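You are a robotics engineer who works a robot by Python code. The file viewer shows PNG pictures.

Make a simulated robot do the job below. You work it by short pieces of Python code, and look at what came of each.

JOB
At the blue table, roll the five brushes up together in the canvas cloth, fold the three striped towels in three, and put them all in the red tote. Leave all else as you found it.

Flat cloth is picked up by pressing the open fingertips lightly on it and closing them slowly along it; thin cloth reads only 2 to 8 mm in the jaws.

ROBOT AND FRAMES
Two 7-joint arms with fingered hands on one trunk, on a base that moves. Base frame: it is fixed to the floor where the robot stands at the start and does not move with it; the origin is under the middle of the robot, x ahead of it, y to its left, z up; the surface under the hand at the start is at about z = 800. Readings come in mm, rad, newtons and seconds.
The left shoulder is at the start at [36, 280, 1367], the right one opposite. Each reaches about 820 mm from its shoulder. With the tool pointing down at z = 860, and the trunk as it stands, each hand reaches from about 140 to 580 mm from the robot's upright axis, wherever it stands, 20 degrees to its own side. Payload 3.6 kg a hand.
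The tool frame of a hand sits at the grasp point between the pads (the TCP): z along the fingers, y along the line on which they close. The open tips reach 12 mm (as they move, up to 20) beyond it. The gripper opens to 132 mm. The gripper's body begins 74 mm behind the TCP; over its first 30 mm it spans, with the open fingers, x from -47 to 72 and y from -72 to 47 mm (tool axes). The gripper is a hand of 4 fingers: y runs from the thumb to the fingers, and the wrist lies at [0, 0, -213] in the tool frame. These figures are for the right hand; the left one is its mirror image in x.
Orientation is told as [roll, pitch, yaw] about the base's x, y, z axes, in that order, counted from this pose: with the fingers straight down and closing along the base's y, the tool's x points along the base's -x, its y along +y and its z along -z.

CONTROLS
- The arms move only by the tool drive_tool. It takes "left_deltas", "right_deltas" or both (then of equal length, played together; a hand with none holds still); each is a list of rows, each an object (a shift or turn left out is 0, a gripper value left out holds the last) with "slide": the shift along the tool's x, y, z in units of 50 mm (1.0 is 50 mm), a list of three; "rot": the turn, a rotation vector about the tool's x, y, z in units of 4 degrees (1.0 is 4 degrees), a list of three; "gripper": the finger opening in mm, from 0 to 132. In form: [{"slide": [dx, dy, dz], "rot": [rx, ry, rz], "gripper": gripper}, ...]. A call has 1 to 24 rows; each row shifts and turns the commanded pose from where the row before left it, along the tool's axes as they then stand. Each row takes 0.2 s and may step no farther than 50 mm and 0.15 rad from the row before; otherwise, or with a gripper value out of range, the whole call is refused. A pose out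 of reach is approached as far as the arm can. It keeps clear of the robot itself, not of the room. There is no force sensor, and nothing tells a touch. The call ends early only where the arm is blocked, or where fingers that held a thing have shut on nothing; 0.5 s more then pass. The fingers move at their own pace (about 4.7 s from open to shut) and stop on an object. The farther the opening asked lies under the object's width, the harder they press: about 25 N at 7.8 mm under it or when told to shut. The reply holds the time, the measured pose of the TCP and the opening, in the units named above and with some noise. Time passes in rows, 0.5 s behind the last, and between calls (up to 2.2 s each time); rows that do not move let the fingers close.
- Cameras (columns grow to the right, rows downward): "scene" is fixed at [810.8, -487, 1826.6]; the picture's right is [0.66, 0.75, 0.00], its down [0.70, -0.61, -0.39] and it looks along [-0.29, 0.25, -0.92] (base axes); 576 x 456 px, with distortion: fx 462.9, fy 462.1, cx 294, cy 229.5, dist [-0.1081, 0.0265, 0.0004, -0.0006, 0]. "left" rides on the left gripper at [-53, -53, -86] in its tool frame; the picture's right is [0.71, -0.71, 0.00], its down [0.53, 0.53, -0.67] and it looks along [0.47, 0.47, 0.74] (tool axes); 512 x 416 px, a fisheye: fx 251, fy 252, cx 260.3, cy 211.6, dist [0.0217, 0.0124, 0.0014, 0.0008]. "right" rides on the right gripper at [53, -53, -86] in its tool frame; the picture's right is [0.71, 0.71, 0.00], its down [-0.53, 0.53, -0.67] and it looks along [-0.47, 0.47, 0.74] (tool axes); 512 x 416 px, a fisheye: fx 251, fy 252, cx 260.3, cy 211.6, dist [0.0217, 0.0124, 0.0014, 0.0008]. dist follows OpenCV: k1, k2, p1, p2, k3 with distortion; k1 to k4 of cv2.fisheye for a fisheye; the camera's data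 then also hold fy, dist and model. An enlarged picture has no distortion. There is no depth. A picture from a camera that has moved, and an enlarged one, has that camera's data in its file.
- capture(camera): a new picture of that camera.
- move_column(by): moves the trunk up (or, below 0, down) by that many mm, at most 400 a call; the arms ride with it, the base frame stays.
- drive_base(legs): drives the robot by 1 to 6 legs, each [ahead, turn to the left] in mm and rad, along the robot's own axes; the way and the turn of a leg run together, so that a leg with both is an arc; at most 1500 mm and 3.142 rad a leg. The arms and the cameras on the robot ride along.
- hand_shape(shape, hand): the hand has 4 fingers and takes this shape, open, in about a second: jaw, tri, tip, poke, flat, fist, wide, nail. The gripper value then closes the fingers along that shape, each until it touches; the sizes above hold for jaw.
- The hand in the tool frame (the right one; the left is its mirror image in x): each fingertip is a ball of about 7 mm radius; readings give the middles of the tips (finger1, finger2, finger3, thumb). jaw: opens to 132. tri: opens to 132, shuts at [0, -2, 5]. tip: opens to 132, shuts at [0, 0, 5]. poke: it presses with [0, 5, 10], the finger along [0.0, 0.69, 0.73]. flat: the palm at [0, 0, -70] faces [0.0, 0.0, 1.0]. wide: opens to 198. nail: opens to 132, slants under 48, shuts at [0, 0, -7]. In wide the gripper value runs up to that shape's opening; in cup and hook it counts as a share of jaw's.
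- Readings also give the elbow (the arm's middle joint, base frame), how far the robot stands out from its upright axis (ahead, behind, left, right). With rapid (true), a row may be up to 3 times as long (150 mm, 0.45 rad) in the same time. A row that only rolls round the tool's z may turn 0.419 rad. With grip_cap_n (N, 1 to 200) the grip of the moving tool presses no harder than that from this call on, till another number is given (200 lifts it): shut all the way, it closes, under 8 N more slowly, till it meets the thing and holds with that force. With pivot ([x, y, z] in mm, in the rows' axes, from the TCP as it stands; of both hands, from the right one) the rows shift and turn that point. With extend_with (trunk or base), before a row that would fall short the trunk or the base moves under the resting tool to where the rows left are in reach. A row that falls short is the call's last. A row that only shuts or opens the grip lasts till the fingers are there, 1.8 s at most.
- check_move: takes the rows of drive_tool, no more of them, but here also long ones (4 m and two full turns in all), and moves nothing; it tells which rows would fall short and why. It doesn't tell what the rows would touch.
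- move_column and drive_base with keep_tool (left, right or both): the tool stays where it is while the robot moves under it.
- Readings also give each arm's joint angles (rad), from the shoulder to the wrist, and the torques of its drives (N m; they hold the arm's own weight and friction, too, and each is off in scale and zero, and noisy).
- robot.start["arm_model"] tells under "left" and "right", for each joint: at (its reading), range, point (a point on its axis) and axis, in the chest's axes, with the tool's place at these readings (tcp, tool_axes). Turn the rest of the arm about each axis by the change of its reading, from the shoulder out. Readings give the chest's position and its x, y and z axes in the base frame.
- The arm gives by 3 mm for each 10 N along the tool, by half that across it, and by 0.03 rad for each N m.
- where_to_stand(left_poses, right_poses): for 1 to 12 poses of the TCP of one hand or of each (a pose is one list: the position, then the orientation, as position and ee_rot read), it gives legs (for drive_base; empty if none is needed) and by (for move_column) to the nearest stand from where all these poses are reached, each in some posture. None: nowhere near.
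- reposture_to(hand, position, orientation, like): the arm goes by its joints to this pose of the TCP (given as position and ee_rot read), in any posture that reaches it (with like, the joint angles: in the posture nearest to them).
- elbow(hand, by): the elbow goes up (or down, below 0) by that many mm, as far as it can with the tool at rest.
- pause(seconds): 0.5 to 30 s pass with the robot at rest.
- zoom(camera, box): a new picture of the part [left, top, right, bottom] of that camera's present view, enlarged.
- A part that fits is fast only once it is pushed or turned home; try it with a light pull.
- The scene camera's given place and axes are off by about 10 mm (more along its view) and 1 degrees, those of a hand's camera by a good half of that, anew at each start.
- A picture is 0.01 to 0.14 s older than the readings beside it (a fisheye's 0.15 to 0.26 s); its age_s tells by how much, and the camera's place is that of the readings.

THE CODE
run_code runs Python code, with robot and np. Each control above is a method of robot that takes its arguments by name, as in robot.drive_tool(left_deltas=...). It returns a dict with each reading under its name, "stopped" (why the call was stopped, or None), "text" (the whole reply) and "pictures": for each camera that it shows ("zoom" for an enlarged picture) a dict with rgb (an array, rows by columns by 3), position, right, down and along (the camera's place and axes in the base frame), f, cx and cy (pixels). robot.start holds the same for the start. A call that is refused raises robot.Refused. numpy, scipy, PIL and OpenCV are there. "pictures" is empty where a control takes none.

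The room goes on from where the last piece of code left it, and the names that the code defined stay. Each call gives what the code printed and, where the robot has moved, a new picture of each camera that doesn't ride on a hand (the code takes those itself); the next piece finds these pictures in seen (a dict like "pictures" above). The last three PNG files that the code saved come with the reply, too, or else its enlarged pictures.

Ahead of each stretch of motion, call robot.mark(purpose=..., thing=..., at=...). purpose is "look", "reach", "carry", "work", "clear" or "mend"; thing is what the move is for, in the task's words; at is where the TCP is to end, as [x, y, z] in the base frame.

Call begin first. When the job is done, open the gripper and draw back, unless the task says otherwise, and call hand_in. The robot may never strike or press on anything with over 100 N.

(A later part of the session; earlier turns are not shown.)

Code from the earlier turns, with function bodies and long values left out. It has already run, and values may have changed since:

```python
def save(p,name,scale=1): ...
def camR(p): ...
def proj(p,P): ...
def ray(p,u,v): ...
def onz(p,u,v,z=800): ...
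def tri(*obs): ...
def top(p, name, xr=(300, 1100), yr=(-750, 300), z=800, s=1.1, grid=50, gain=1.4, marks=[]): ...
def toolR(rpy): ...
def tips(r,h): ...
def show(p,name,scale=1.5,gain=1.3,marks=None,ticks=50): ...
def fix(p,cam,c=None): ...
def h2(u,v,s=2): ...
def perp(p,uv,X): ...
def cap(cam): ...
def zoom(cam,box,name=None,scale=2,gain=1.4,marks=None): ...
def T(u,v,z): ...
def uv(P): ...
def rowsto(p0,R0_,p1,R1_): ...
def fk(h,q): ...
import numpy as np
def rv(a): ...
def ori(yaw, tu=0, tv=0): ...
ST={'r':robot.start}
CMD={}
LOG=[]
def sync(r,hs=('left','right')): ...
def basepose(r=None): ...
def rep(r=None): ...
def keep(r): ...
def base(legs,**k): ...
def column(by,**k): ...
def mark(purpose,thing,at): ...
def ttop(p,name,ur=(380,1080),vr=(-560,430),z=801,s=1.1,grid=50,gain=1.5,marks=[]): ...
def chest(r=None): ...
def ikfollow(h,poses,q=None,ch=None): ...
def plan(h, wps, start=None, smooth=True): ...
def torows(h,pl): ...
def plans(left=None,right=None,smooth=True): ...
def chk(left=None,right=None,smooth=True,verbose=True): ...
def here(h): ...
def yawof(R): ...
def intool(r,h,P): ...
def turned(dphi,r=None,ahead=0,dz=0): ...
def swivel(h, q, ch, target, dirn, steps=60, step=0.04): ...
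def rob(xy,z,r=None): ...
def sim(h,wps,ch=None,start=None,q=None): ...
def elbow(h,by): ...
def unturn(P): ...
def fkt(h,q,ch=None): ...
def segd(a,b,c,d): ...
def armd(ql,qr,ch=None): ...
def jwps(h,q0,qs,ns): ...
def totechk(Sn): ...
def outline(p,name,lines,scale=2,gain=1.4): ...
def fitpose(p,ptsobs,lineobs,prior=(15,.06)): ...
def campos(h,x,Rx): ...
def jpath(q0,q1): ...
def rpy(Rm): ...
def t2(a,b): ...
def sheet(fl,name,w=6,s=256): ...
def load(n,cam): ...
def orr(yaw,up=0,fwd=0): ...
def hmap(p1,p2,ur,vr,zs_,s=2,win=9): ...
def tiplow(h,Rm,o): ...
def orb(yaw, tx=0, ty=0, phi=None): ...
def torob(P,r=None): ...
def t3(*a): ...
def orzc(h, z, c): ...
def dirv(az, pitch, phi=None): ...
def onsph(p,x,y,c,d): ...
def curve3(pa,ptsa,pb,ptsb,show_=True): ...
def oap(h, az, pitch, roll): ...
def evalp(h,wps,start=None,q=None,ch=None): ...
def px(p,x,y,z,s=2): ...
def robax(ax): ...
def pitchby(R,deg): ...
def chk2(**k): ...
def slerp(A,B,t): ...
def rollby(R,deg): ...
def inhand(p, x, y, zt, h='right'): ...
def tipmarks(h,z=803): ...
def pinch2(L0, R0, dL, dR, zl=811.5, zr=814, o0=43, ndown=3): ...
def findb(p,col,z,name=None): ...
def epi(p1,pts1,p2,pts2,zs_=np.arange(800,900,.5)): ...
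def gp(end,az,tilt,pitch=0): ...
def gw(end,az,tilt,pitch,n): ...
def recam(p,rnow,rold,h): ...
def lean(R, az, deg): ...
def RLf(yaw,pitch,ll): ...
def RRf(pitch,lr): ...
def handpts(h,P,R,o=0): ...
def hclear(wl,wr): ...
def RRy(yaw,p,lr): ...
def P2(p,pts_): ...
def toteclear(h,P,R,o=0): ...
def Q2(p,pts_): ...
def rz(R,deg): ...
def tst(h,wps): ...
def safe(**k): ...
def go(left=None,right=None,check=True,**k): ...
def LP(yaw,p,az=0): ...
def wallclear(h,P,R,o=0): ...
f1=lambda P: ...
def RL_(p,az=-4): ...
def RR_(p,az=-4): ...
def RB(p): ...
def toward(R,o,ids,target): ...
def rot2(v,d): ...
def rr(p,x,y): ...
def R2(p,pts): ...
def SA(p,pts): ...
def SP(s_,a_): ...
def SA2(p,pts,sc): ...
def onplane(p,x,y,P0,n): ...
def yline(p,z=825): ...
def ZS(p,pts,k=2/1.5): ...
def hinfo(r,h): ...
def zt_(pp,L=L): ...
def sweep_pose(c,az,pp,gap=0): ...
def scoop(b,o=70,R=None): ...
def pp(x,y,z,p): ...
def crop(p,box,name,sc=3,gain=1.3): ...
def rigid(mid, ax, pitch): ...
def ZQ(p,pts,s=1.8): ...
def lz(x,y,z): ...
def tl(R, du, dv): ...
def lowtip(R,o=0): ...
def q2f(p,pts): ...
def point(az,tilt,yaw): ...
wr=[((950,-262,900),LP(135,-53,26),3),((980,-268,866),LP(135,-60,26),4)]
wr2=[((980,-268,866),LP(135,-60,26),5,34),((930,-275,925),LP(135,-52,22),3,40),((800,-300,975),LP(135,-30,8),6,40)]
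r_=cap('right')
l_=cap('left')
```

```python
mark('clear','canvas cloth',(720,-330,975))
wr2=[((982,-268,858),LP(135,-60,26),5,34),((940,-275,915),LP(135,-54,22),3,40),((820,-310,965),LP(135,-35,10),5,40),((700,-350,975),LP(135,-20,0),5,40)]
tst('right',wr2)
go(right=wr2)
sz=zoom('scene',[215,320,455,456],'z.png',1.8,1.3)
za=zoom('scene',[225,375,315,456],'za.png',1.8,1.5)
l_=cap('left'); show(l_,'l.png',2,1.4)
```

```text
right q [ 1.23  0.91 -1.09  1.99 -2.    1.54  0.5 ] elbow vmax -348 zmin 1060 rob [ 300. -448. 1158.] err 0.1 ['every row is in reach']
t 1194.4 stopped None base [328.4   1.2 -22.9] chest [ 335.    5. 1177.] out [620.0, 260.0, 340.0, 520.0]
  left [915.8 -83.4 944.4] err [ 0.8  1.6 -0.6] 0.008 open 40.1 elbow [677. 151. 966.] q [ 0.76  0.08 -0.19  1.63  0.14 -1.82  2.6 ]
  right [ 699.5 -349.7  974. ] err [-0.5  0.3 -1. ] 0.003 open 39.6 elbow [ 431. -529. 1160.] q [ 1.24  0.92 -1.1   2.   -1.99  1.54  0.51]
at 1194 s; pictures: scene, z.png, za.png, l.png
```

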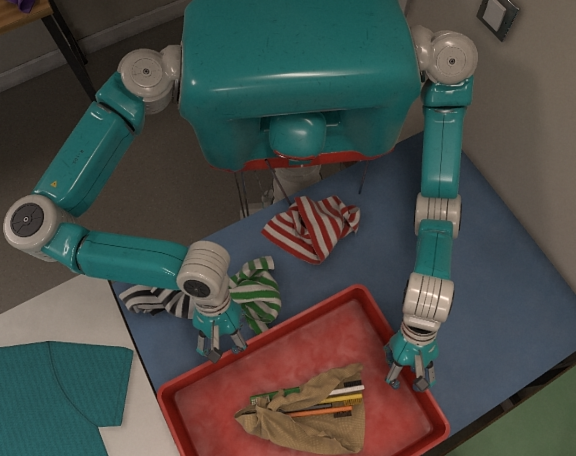

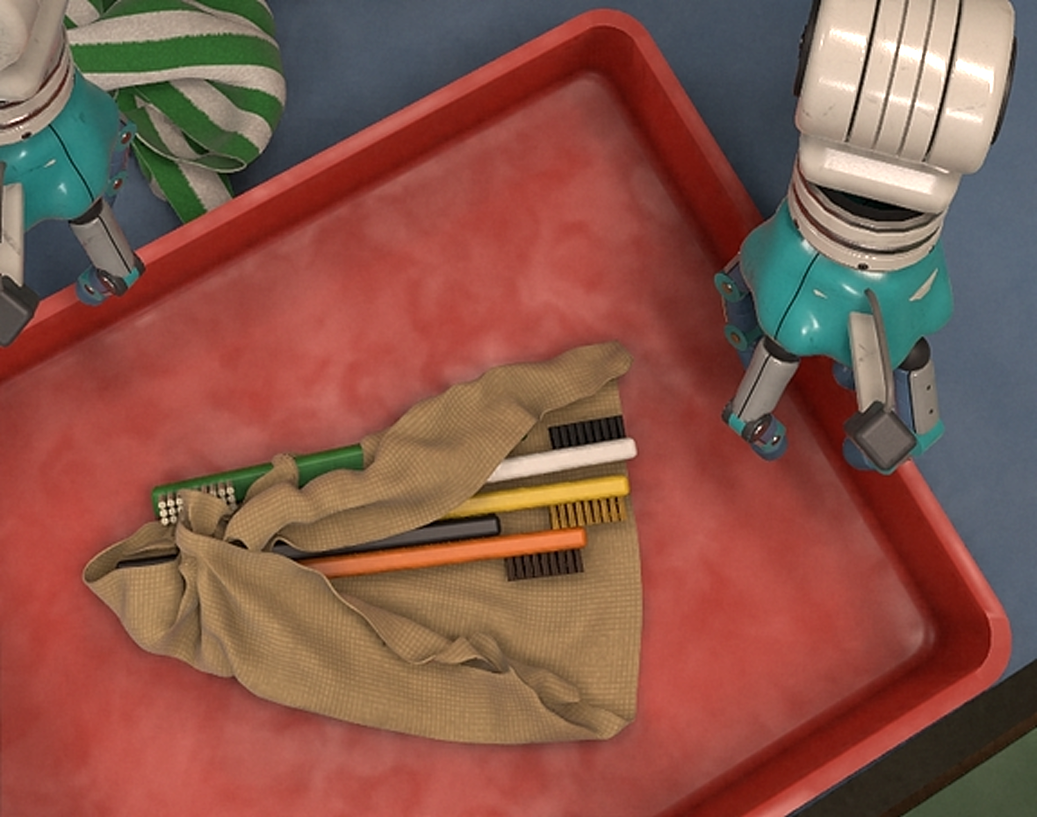

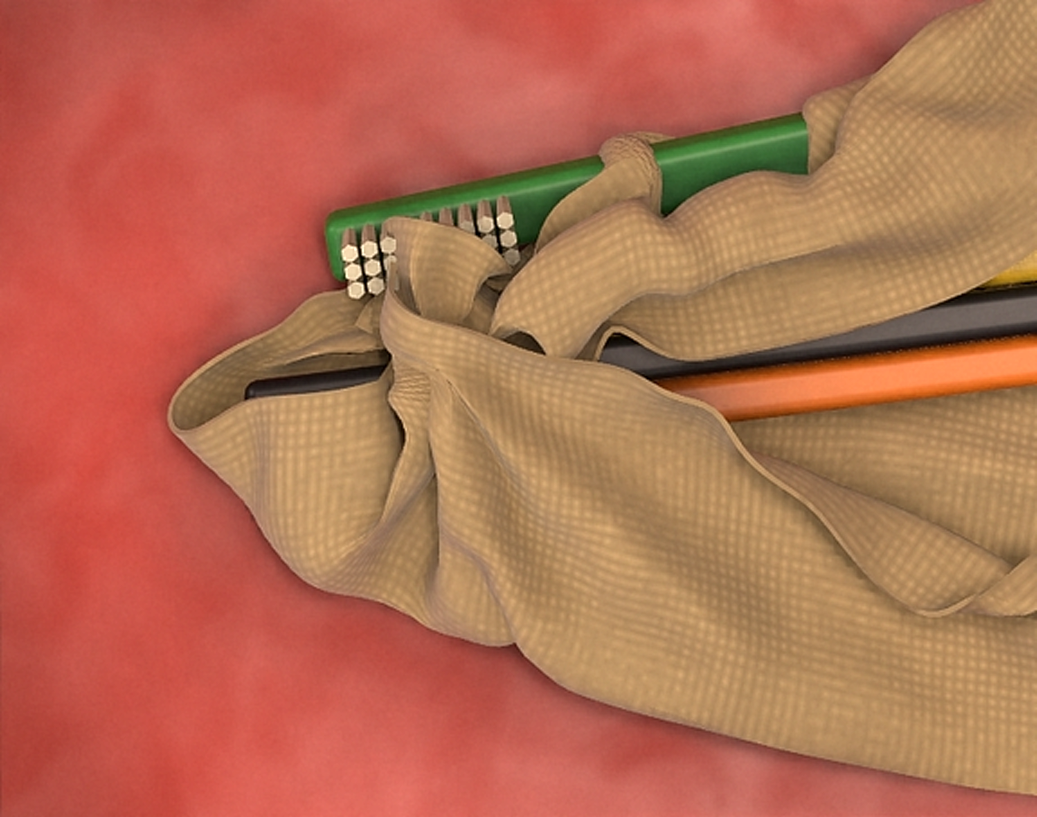

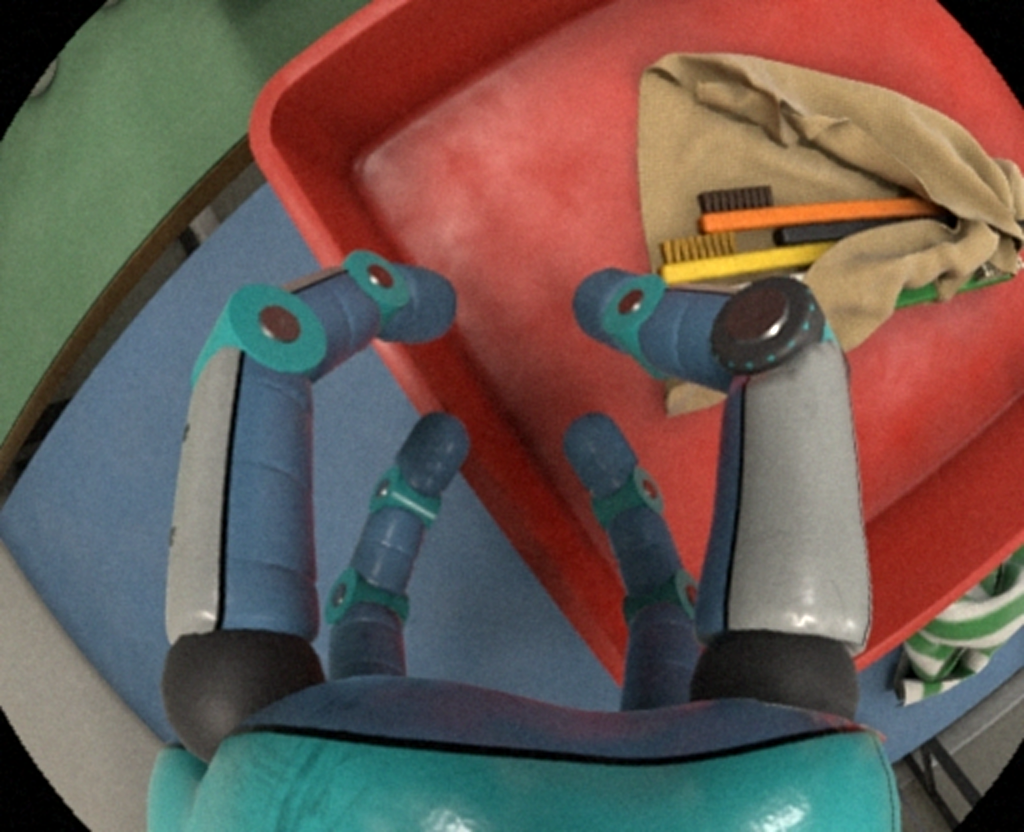

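```python
print('green',ZQ(za,[(328,245,813),(520,210,814),(630,175,818),(805,145,815)]),'bristle tops',ZQ(za,[(355,270,826),(508,235,826)]))
print('right end',ZQ(za,[(330,295,808),(172,420,812),(247,388,820),(395,220,830),(390,345,835),(320,585,810),(515,645,808)]))
print('heads',ZQ(sz,[(636,447,818),(628,485,820),(586,537,822),(500,524,820),(117,566,820)]))
print('flap',ZQ(sz,[(632,365,810),(615,342,808),(550,410,815),(500,465,822),(440,518,822),(360,540,822),(490,372,808),(410,412,810)]))
print('far',ZQ(sz,[(636,718,808),(500,743,808),(350,722,808),(235,678,808),(510,670,815),(420,660,815),(320,575,822)]))
g0=np.array(ZQ(za,[(328,245,813)])[0],float); g1=np.array(ZQ(za,[(805,145,815)])[0],float)
gd=(g0-g1)/np.linalg.norm(g0-g1); gn=np.array([-gd[1],gd[0]]); print(gd,gn,np.degrees(np.arctan2(gn[1],gn[0])))
```

```text
green [(804, -368), (818, -328), (823, -303), (836, -266)] bristle tops [(812, -364), (822, -332)]
right end [(813, -372), (819, -413), (822, -395), (807, -352), (830, -364), (863, -400), (894, -369)]
heads [(898, -143), (911, -157), (921, -188), (896, -222), (822, -396)]
flap [(863, -122), (849, -124), (862, -171), (872, -208), (879, -246), (869, -286), (831, -188), (828, -234)]
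far [(1003, -208), (981, -271), (938, -329), (894, -369), (955, -250), (930, -286), (874, -311)]
[-0.299 -0.954] [ 0.954 -0.299] -17.417970792202837
at 1194 s; pictures: none, as the robot has not moved
```

```python
Rr=LP(135,-10,3)
wr=[((790,-352,950),LP(135,-14,2),4,44),((812,-352,885),Rr,4,44)]
tst('right',wr); print([toteclear('right',w[0],w[1],44) for w in wr])
mark('reach','canvas cloth',(822,-352,835))
go(right=wr)
r_=cap('right'); show(r_,'r.png',2,1.3)
zr=zoom('right',[190,90,340,240],'zr.png',2,1.8)
```

```text
right q [ 1.27  0.53 -1.18  1.19 -1.92  1.38  0.05] elbow vmax -445 zmin 1121 rob [ 340. -341. 1121.] err 0.0 ['every row is in reach']
[57, 29]
t 1196.5 stopped None base [328.4   1.2 -22.9] chest [ 335.    5. 1177.] out [670.0, 260.0, 340.0, 420.0]
  left [915.7 -83.4 944.5] err [ 0.7  1.6 -0.5] 0.008 open 40.1 elbow [677. 151. 966.] q [ 0.76  0.08 -0.19  1.63  0.14 -1.82  2.6 ]
  right [ 811.4 -352.3  883.2] err [-0.6 -0.3 -1.8] 0.004 open 43.4 elbow [ 509. -446. 1121.] q [ 1.27  0.54 -1.18  1.2  -1.92  1.39  0.06]
at 1196 s; pictures: scene, r.png, zr.png
```

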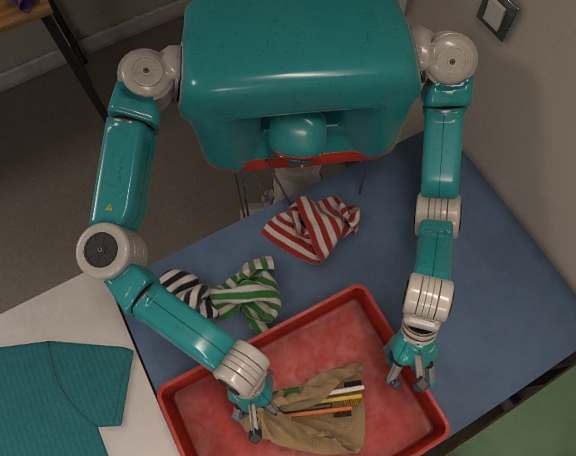

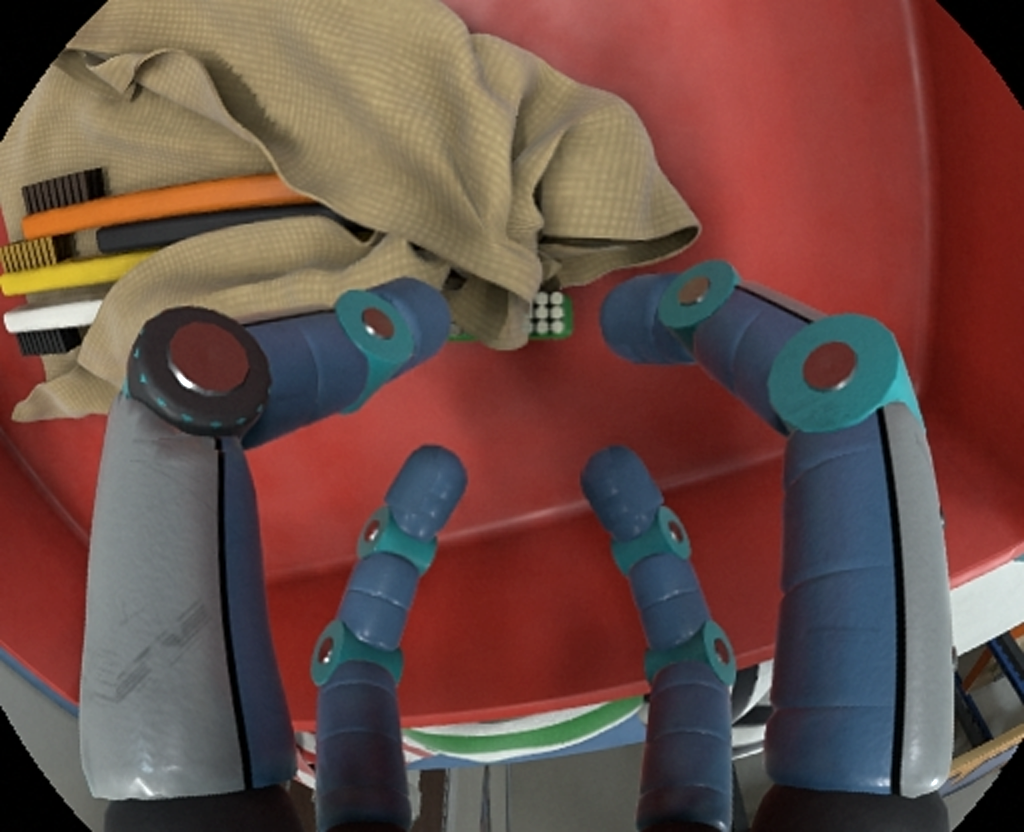

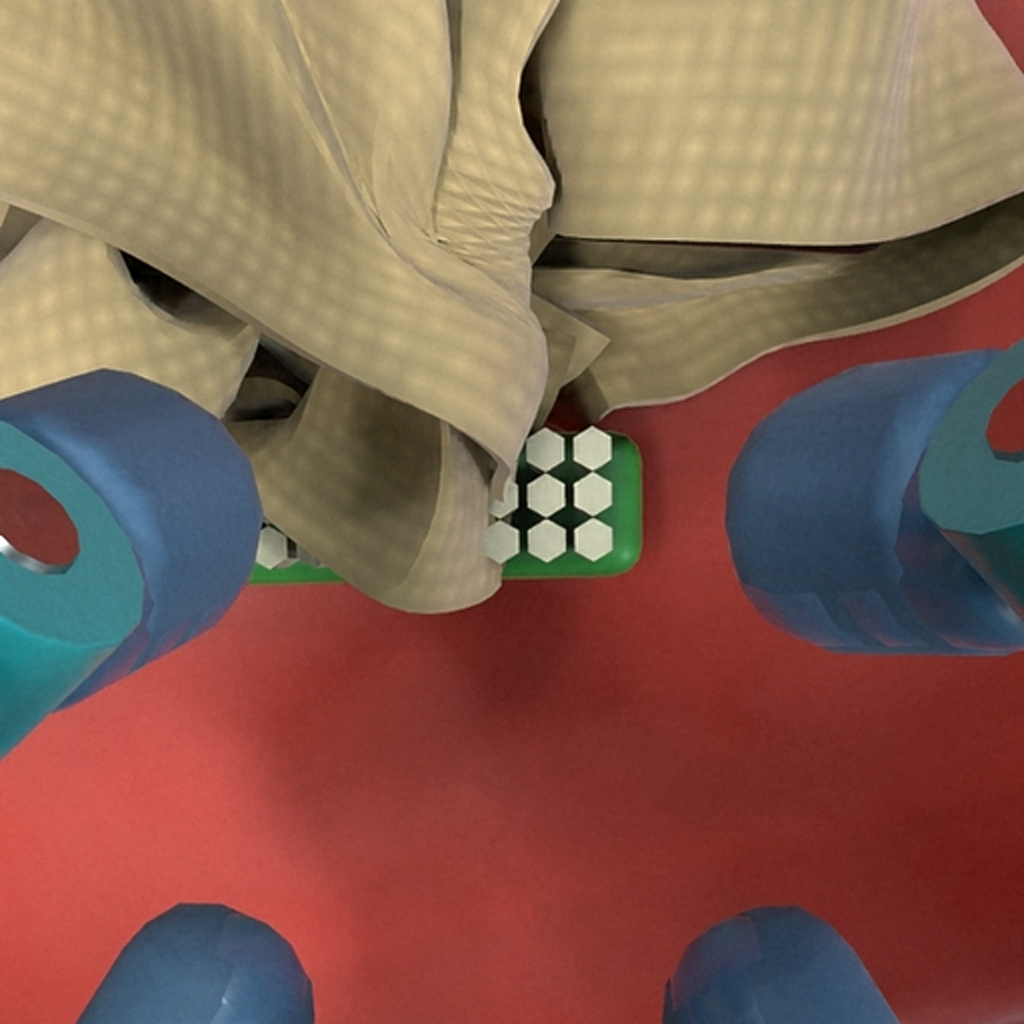

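```python
k_=2/1.8
t3((zr,608,340),(za,358*k_,330*k_))
t3((zr,553,197),(za,389*k_,398*k_))
t3((zr,435,242),(za,432*k_,370*k_))
t3((zr,505,480),(za,384*k_,305*k_))
t3((r_,700,232),(za,170*k_,425*k_))
t3((r_,275,165),(za,745*k_,440*k_))
t3((zr,598,450),(za,356*k_,290*k_))
```

```text
uv [ 823. -368.  827.] rob [ 600. -148.  827.] [0.5, 0.5]
uv [ 840. -367.  846.] rob [ 614. -141.  846.] [0.5, 0.5]
uv [ 839. -358.  841.] rob [ 610. -132.  841.] [0.1, 0.1]
uv [ 824. -359.  856.] rob [ 597. -139.  856.] [1.2, 1.2]
uv [ 819. -413.  815.] rob [ 613. -190.  815.] [1.3, 1.3]
uv [ 881. -306.  831.] rob [629. -68. 831.] [1.0, 1.0]
uv [ 816. -365.  833.] rob [ 592. -147.  833.] [0.5, 0.5]
at 1196 s; pictures: none, as the robot has not moved
```

```python
Rr=LP(135,-14,3)
wr=[((838,-360,872),Rr,2,42),((841,-361,848.5),Rr,3,42)]
tst('right',wr)
go(right=wr)
r0=cap('right'); show(r0,'r0.png',2,1.3)
mark('mend','canvas cloth',(915,-385,860))
go(right=[((839,-360.5,845.5),Rr,7,0),(None,None,3)],smooth=False,check=False,grip_cap_n=7)
go(right=[((858,-368,876),LP(135,-22,3),4)])
r_=cap('right'); show(r_,'r.png',2,1.3)
sz=zoom('scene',[215,320,455,456],'z.png',1.8,1.3)
```

```text
right q [ 1.25  0.44 -1.21  1.01 -1.98  1.25 -0.02] elbow vmax -423 zmin 1104 rob [ 340. -317. 1104.] err 0.0 ['every row is in reach']
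t 1197.8 stopped None base [328.4   1.2 -22.9] chest [ 335.    5. 1177.] out [690.0, 260.0, 340.0, 390.0]
  left [915.8 -83.4 944.4] err [ 0.8  1.6 -0.6] 0.008 open 40.1 elbow [677. 151. 966.] q [ 0.76  0.08 -0.19  1.63  0.14 -1.82  2.6 ]
  right [ 840.7 -361.8  847.2] err [-0.3 -0.8 -1.3] 0.005 open 41.8 elbow [ 518. -423. 1105.] q [ 1.25  0.44 -1.21  1.01 -1.98  1.25 -0.02]
t 1202.0 stopped None base [328.4   1.2 -22.9] chest [ 335.    5. 1177.] out [690.0, 260.0, 340.0, 390.0]
  left [915.7 -83.3 944.5] err [ 0.7  1.7 -0.5] 0.008 open 40.1 elbow [677. 151. 966.] q [ 0.76  0.08 -0.19  1.63  0.14 -1.82  2.6 ]
  right [ 838.1 -360.6  845.2] err [-0.9 -0.1 -0.3] 0.005 open 0.0 elbow [ 517. -425. 1103.] q [ 1.24  0.45 -1.21  1.03 -1.98  1.25 -0.  ]
t 1203.4 stopped None base [328.4   1.2 -22.9] chest [ 335.    4. 1177.] out [690.0, 260.0, 340.0, 400.0]
  left [915.7 -83.5 944.5] err [ 0.7  1.5 -0.5] 0.008 open 40.1 elbow [677. 151. 966.] q [ 0.76  0.08 -0.19  1.63  0.14 -1.82  2.6 ]
  right [ 857.7 -368.1  874.7] err [-0.3 -0.1 -1.3] 0.004 open 0.0 elbow [ 513. -437. 1115.] q [ 1.26  0.5  -1.22  1.12 -2.07  1.19  0.08]
at 1204 s; pictures: scene, r0.png, r.png, z.png
```

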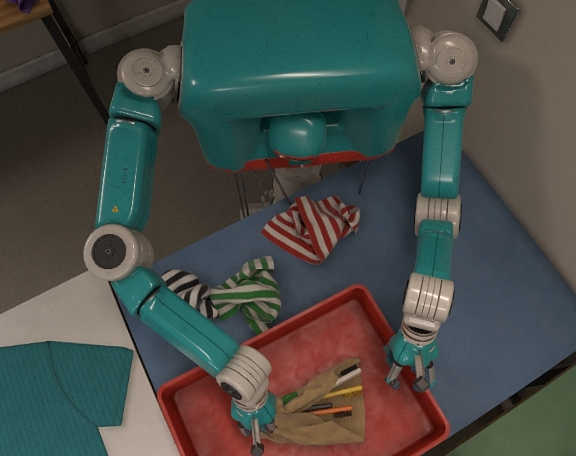

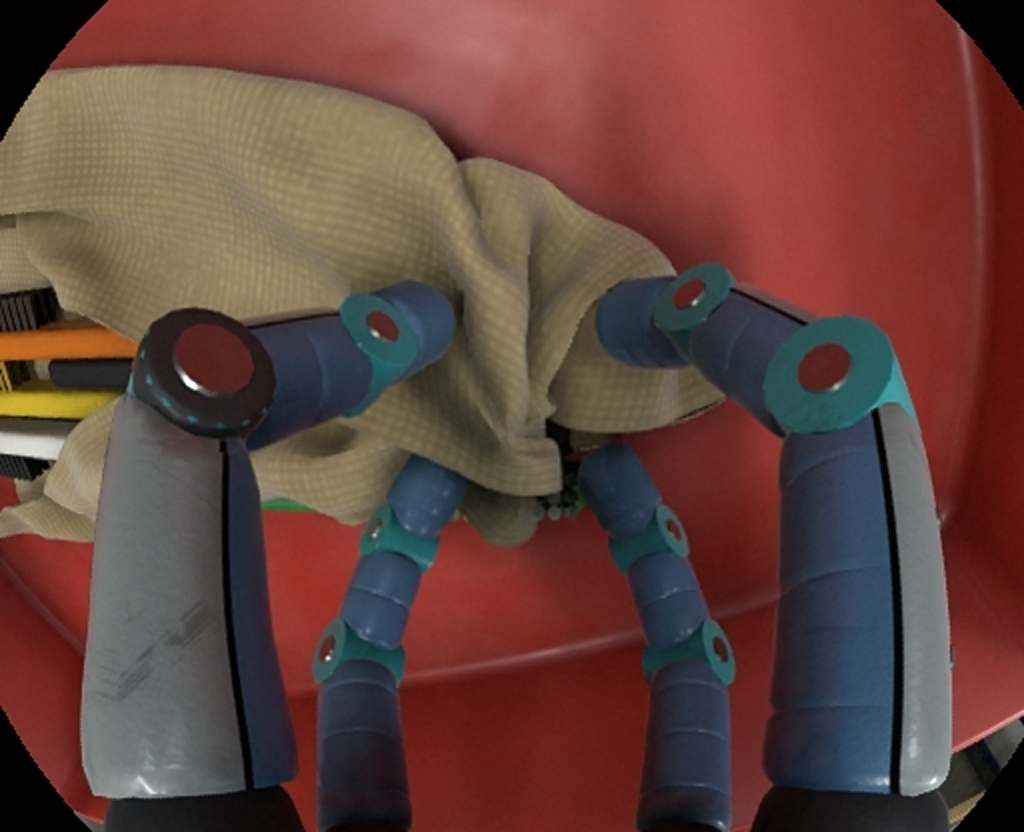

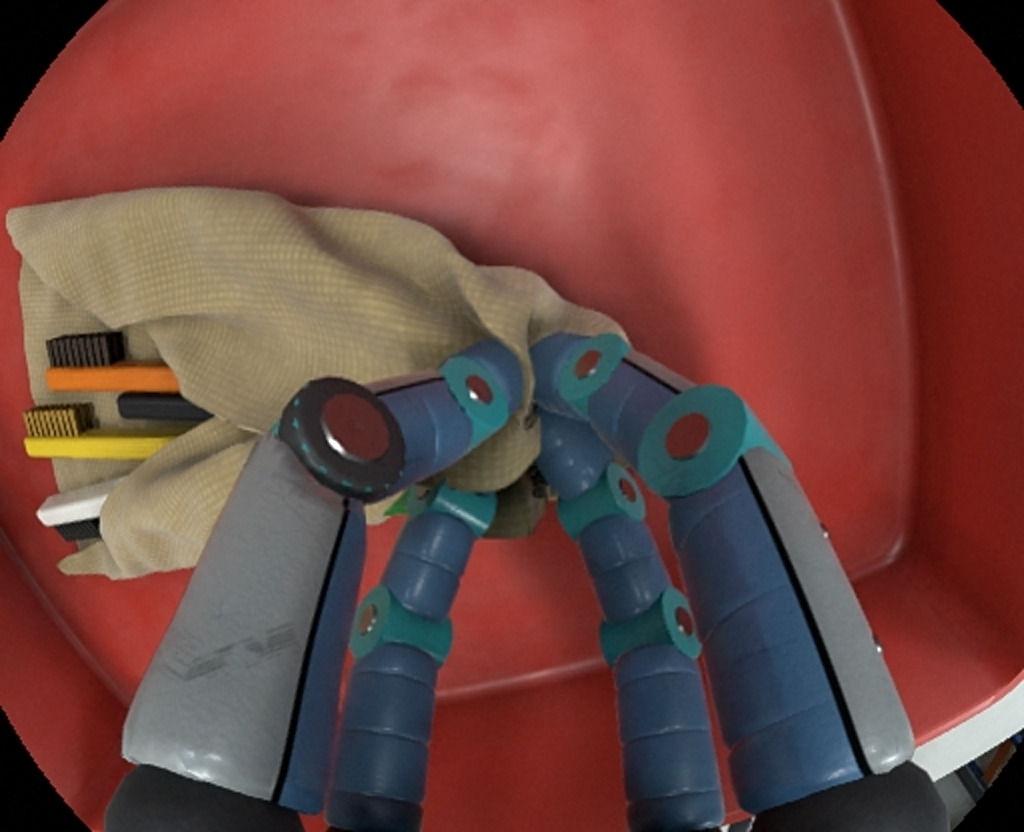

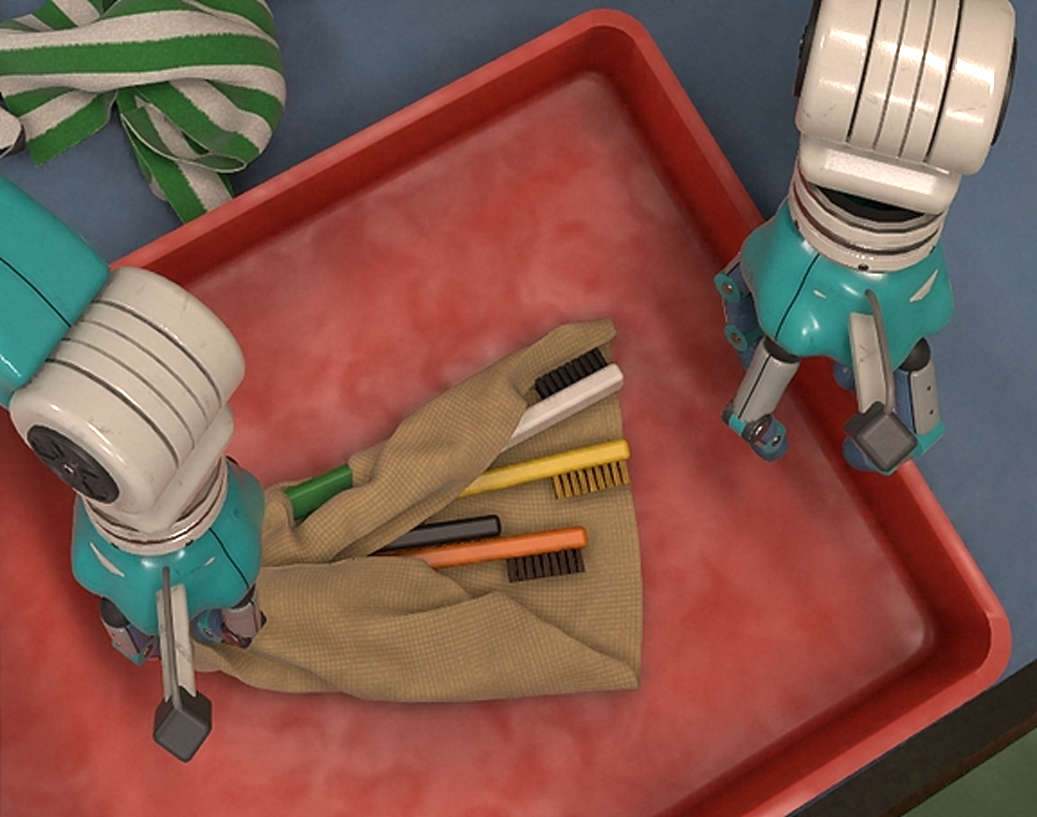

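```python
l_=cap('left'); show(l_,'l.png',2,1.4)
zr=zoom('right',[180,150,330,300],'zr.png',2,2.0)
zl=zoom('left',[420,70,512,170],'zl.png',2,1.9)
```

```text
at 1204 s; pictures: l.png, zr.png, zl.png
```

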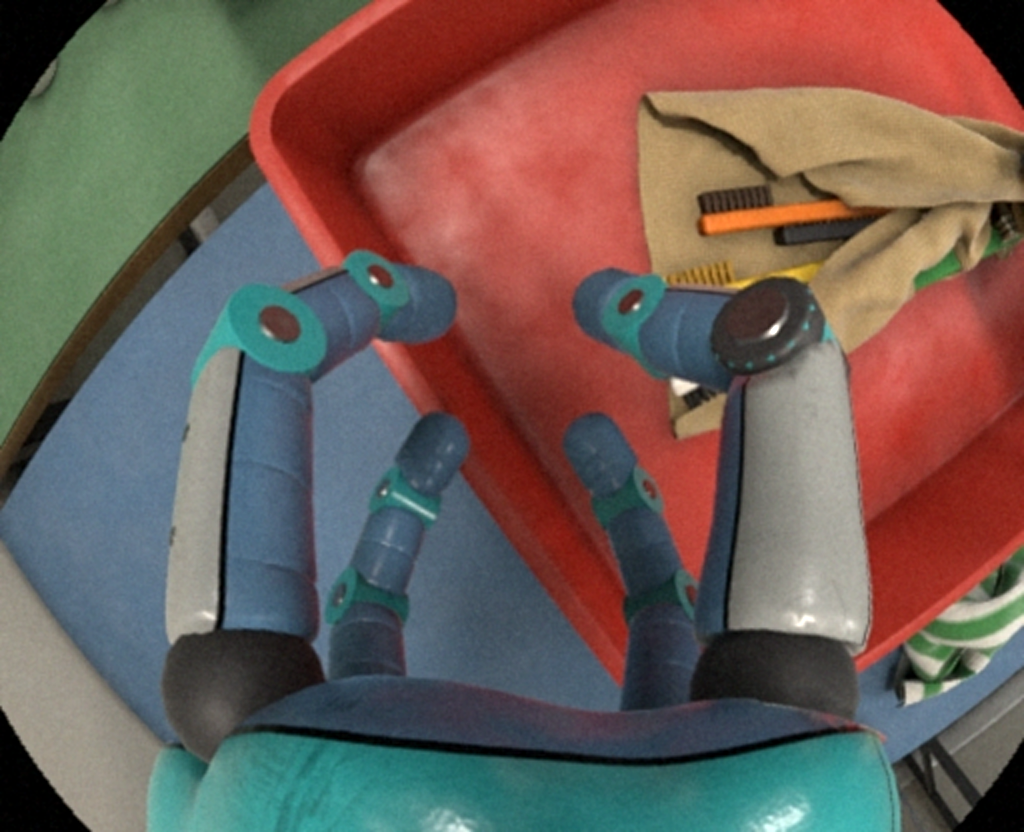

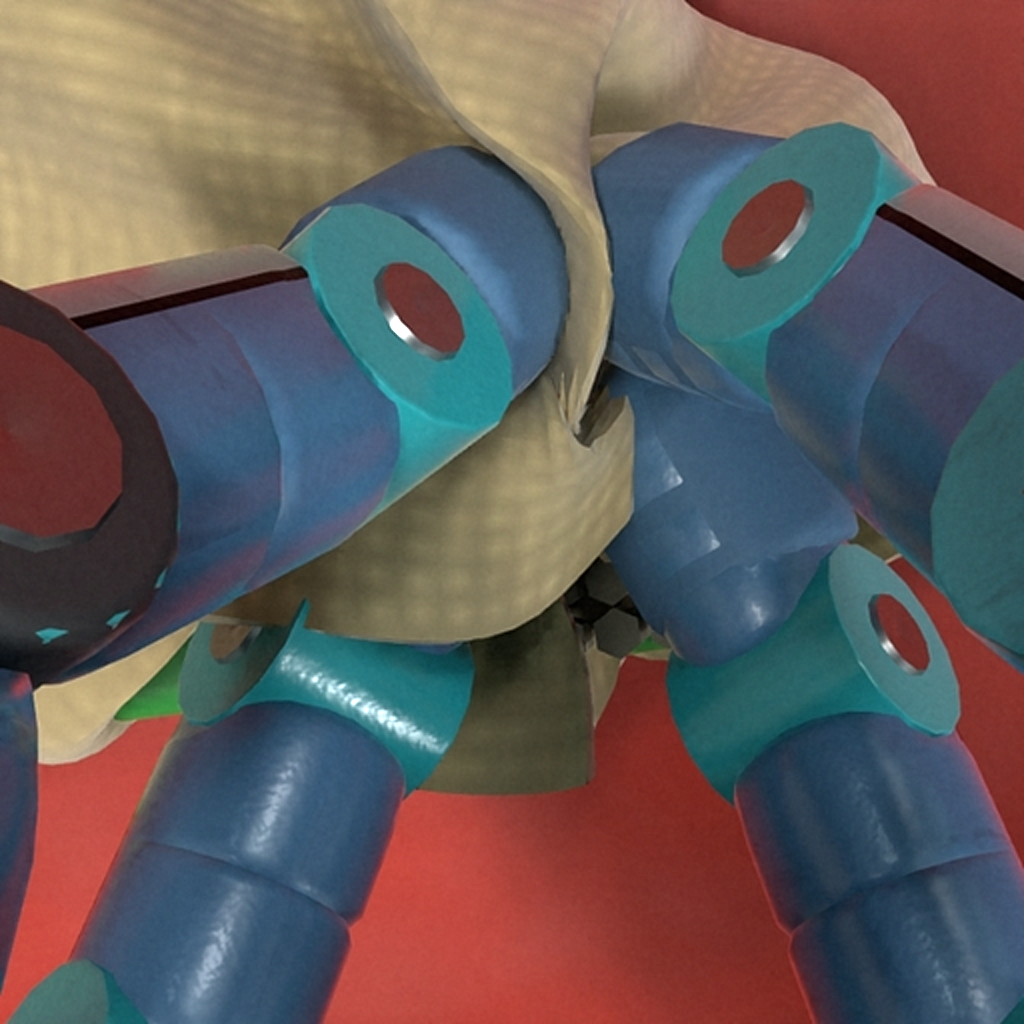

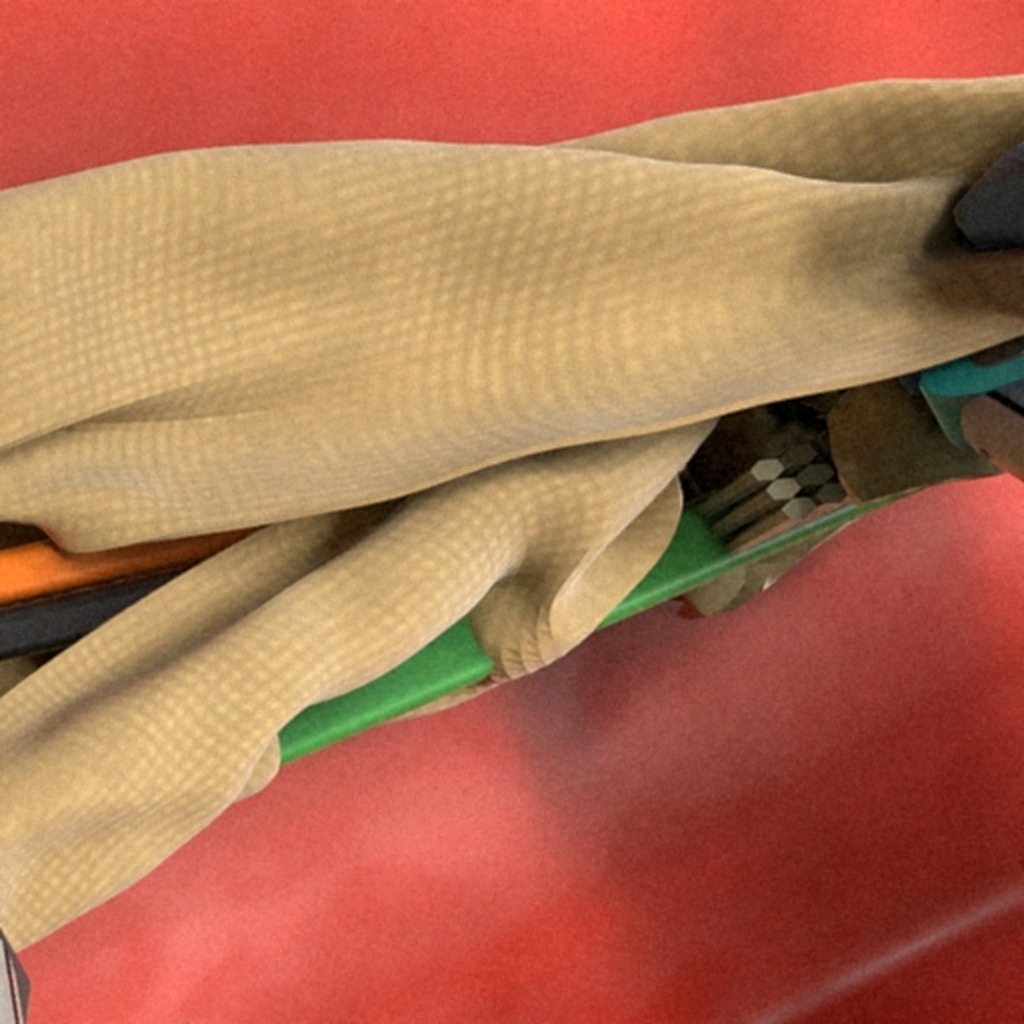

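```python
wr=[((885,-378,868),LP(135,-32,5),3),((908,-386,848),LP(135,-40,8),4)]
tst('right',wr)
go(right=wr)
wr2=[((908,-386,850),LP(135,-40,8),6,40),((870,-385,905),LP(135,-38,6),3,44),((740,-385,975),LP(135,-22,0),6,44)]
mark('clear','canvas cloth',(740,-385,975))
go(right=wr2)
sz=zoom('scene',[215,320,455,456],'z.png',1.8,1.3)
za=zoom('scene',[235,380,325,456],'za.png',1.8,1.5)
l_=cap('left'); show(l_,'l.png',2,1.4)
```

```text
right q [ 1.19  0.46 -1.27  1.03 -2.37  0.83  0.14] elbow vmax -430 zmin 1085 rob [ 332. -327. 1085.] err 0.0 ['every row is in reach']
t 1205.5 stopped None base [328.4   1.2 -22.9] chest [ 334.    5. 1177.] out [700.0, 260.0, 340.0, 400.0]
  left [915.6 -83.3 944.5] err [ 0.6  1.7 -0.5] 0.008 open 40.1 elbow [677. 151. 966.] q [ 0.76  0.08 -0.19  1.63  0.14 -1.82  2.6 ]
  right [ 907.  -385.2  846.1] err [-1.   0.8 -1.9] 0.006 open 0.0 elbow [ 507. -431. 1086.] q [ 1.18  0.46 -1.27  1.04 -2.38  0.83  0.14]
t 1209.9 stopped None base [328.4   1.2 -22.9] chest [ 335.    5. 1177.] out [620.0, 260.0, 340.0, 520.0]
  left [915.9 -83.5 944.3] err [ 0.9  1.5 -0.7] 0.008 open 40.1 elbow [677. 151. 966.] q [ 0.76  0.08 -0.19  1.63  0.14 -1.82  2.6 ]
  right [ 739.5 -385.1  974.6] err [-0.5 -0.1 -0.4] 0.005 open 45.0 elbow [ 433. -527. 1166.] q [ 1.26  0.92 -1.12  1.83 -1.99  1.44  0.37]
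at 1210 s; pictures: scene, z.png, za.png, l.png
```

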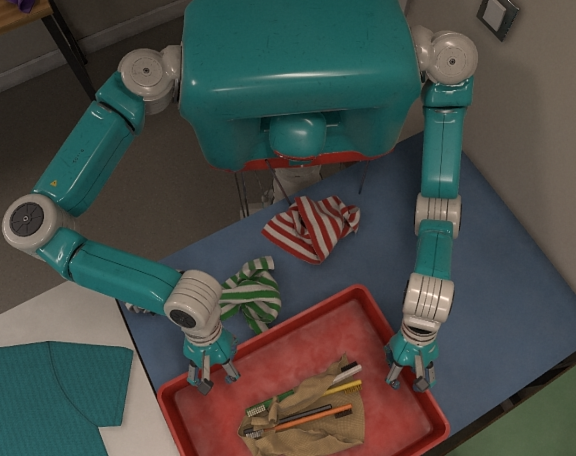

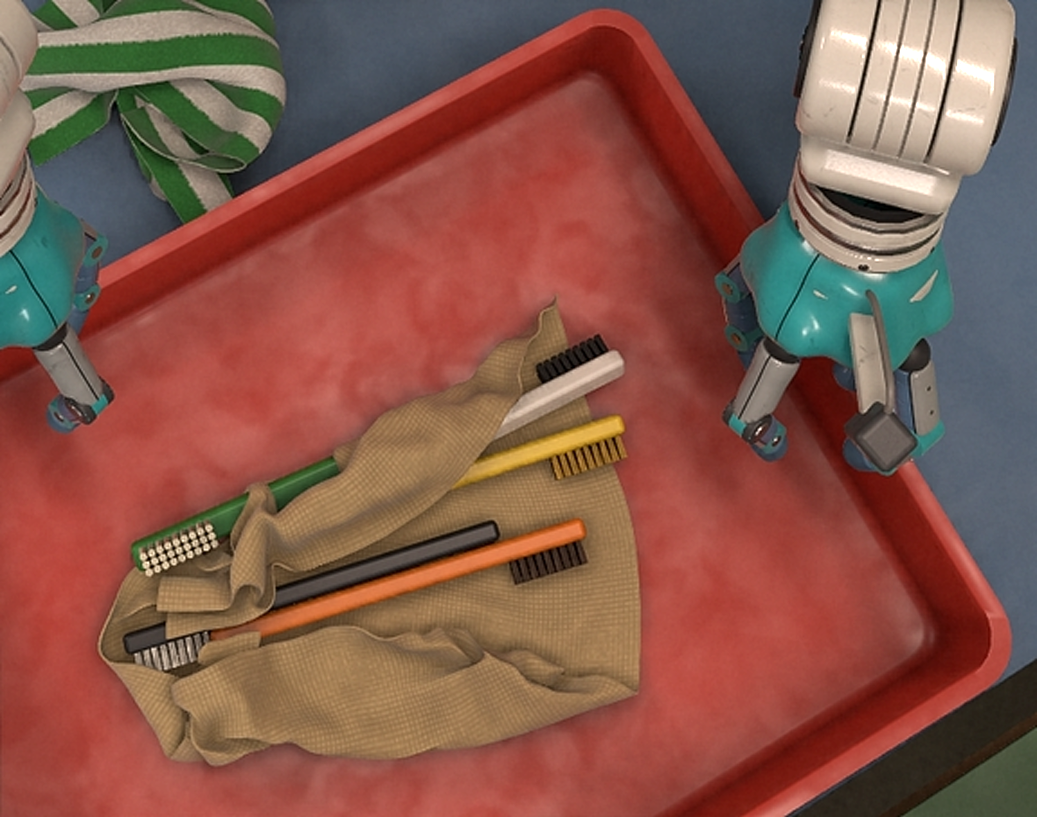

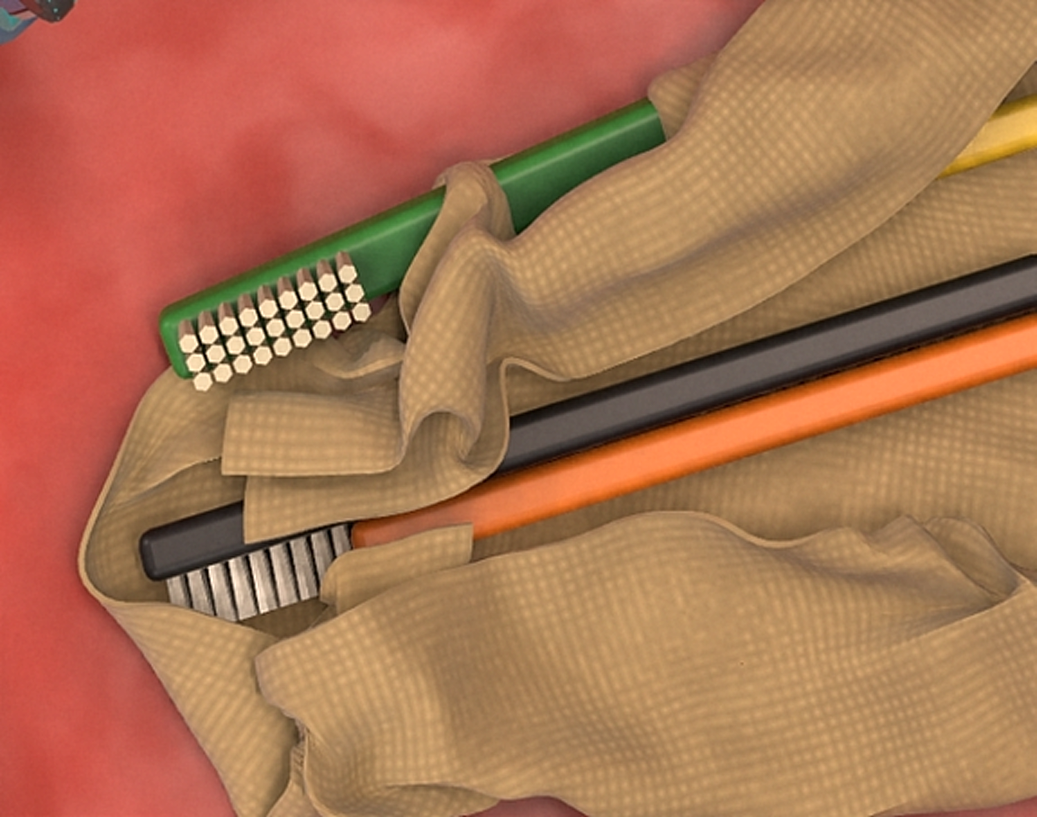

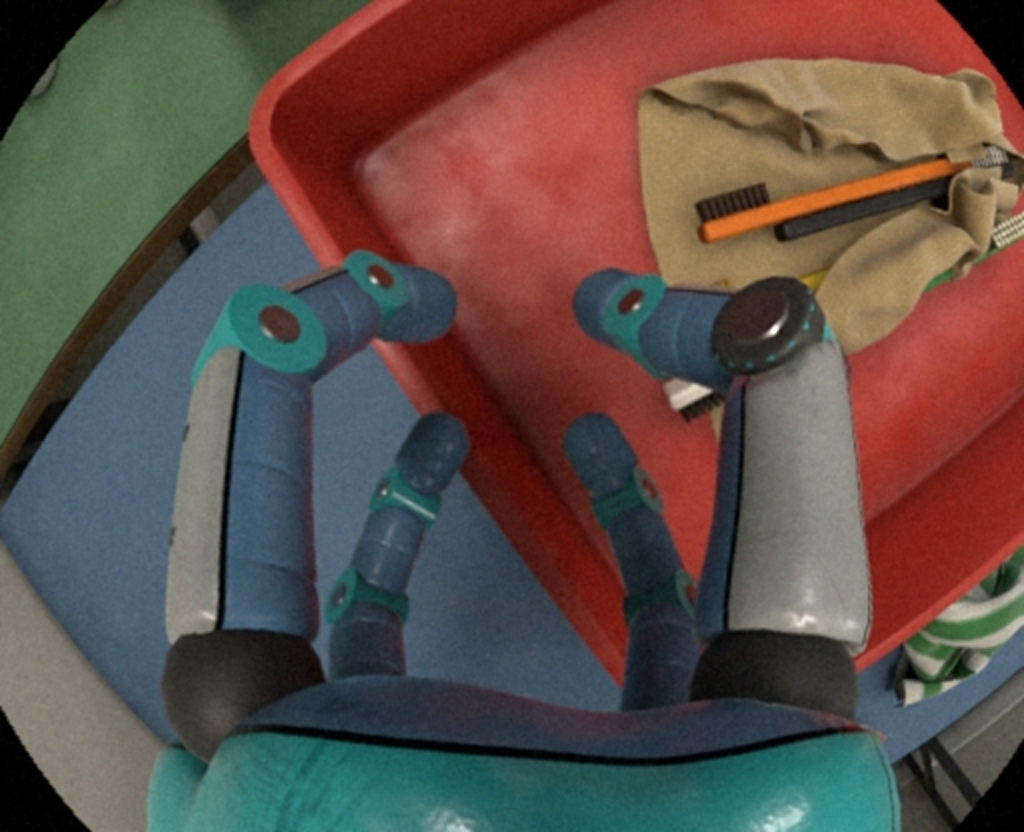

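```python
seen_=[]
for r in LOG:
    b=r.get('robot x, y, heading')
    if b is None: continue
    q=(*np.round(uv(np.array([b[0],b[1],0]))[:2],-1),round(np.degrees(b[2])+12.4))
    if not seen_ or seen_[-1]!=q: seen_.append(q)
print([tuple(int(x) for x in q) for q in seen_][:60])
mark('mend','canvas cloth',(830,-380,900))
base([[-70,43],[-140,0],[0,-58]])
print(basepose())
```

```text
[(0, 20, -16), (240, -30, -34), (240, -70, 7), (250, -90, 36), (300, -50, -48), (280, -50, 33), (310, -10, -14), (310, -30, 21), (330, 0, -23)]
t 1216.5 stopped None base [139.9 -28.9 -38. ] chest [ 145.  -28. 1177.] out [620.0, 260.0, 340.0, 520.0]
  left [ 682.5 -264.9  944.8] err [0. 0. 0.] 0.000 open 40.1 elbow [514.  24. 965.] q [ 0.76  0.08 -0.19  1.64  0.14 -1.82  2.59]
  right [ 432.9 -510.3  974.5] err [0. 0. 0.] 0.000 open 45.0 elbow [ 101. -568. 1166.] q [ 1.26  0.92 -1.12  1.82 -1.99  1.45  0.38]
(np.float64(139.87713466861527), np.float64(-28.938507164296947), np.float64(-38.02028597151244))
at 1217 s; pictures: scene
```

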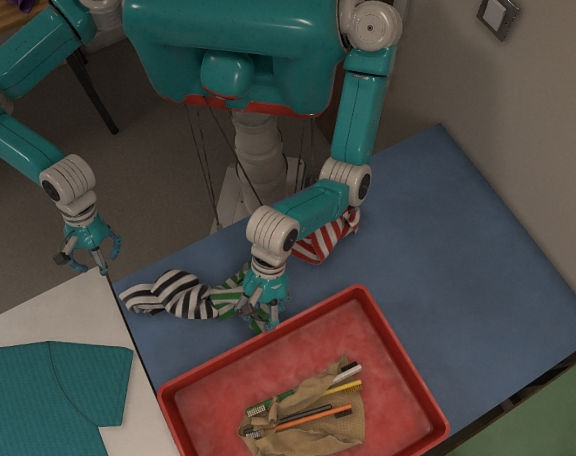

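```python
base([[192,0],[42,32]])
print(basepose())
for h in ('left','right'): print(hinfo(ST['r'],h),np.round(uv(CMD[h][0])))
s_=cap('scene'); show(s_,'s.png',2,1.2); totechk(s_)
r_=cap('right'); show(r_,'r.png',2,1.2)
```

```text
t 1219.9 stopped None base [ 329.5 -185.8   -6.4] chest [ 336. -189. 1177.] out [620.0, 260.0, 340.0, 510.0]
  left [ 917.6 -106.8  944.2] err [0. 0. 0.] 0.000 open 40.1 elbow [622.  50. 965.] q [ 0.76  0.08 -0.18  1.64  0.14 -1.81  2.59]
  right [ 834.6 -446.9  974.1] err [0. 0. 0.] 0.000 open 45.0 elbow [ 583. -671. 1166.] q [ 1.26  0.92 -1.12  1.82 -1.99  1.45  0.38]
(np.float64(329.48016477393526), np.float64(-185.78285986748202), np.float64(-6.393015680291002))
[576 144 944] p-28 r-3 y30 o40 [ 918. -107.  944.]
[ 531 -203  974] p-21 r0 y136 o45 [ 835. -447.  974.]
tote px shift [array([1.1, 2.8]), array([0.8, 1.9]), array([-0.3,  5.3])]
at 1220 s; pictures: scene, s.png, r.png
```

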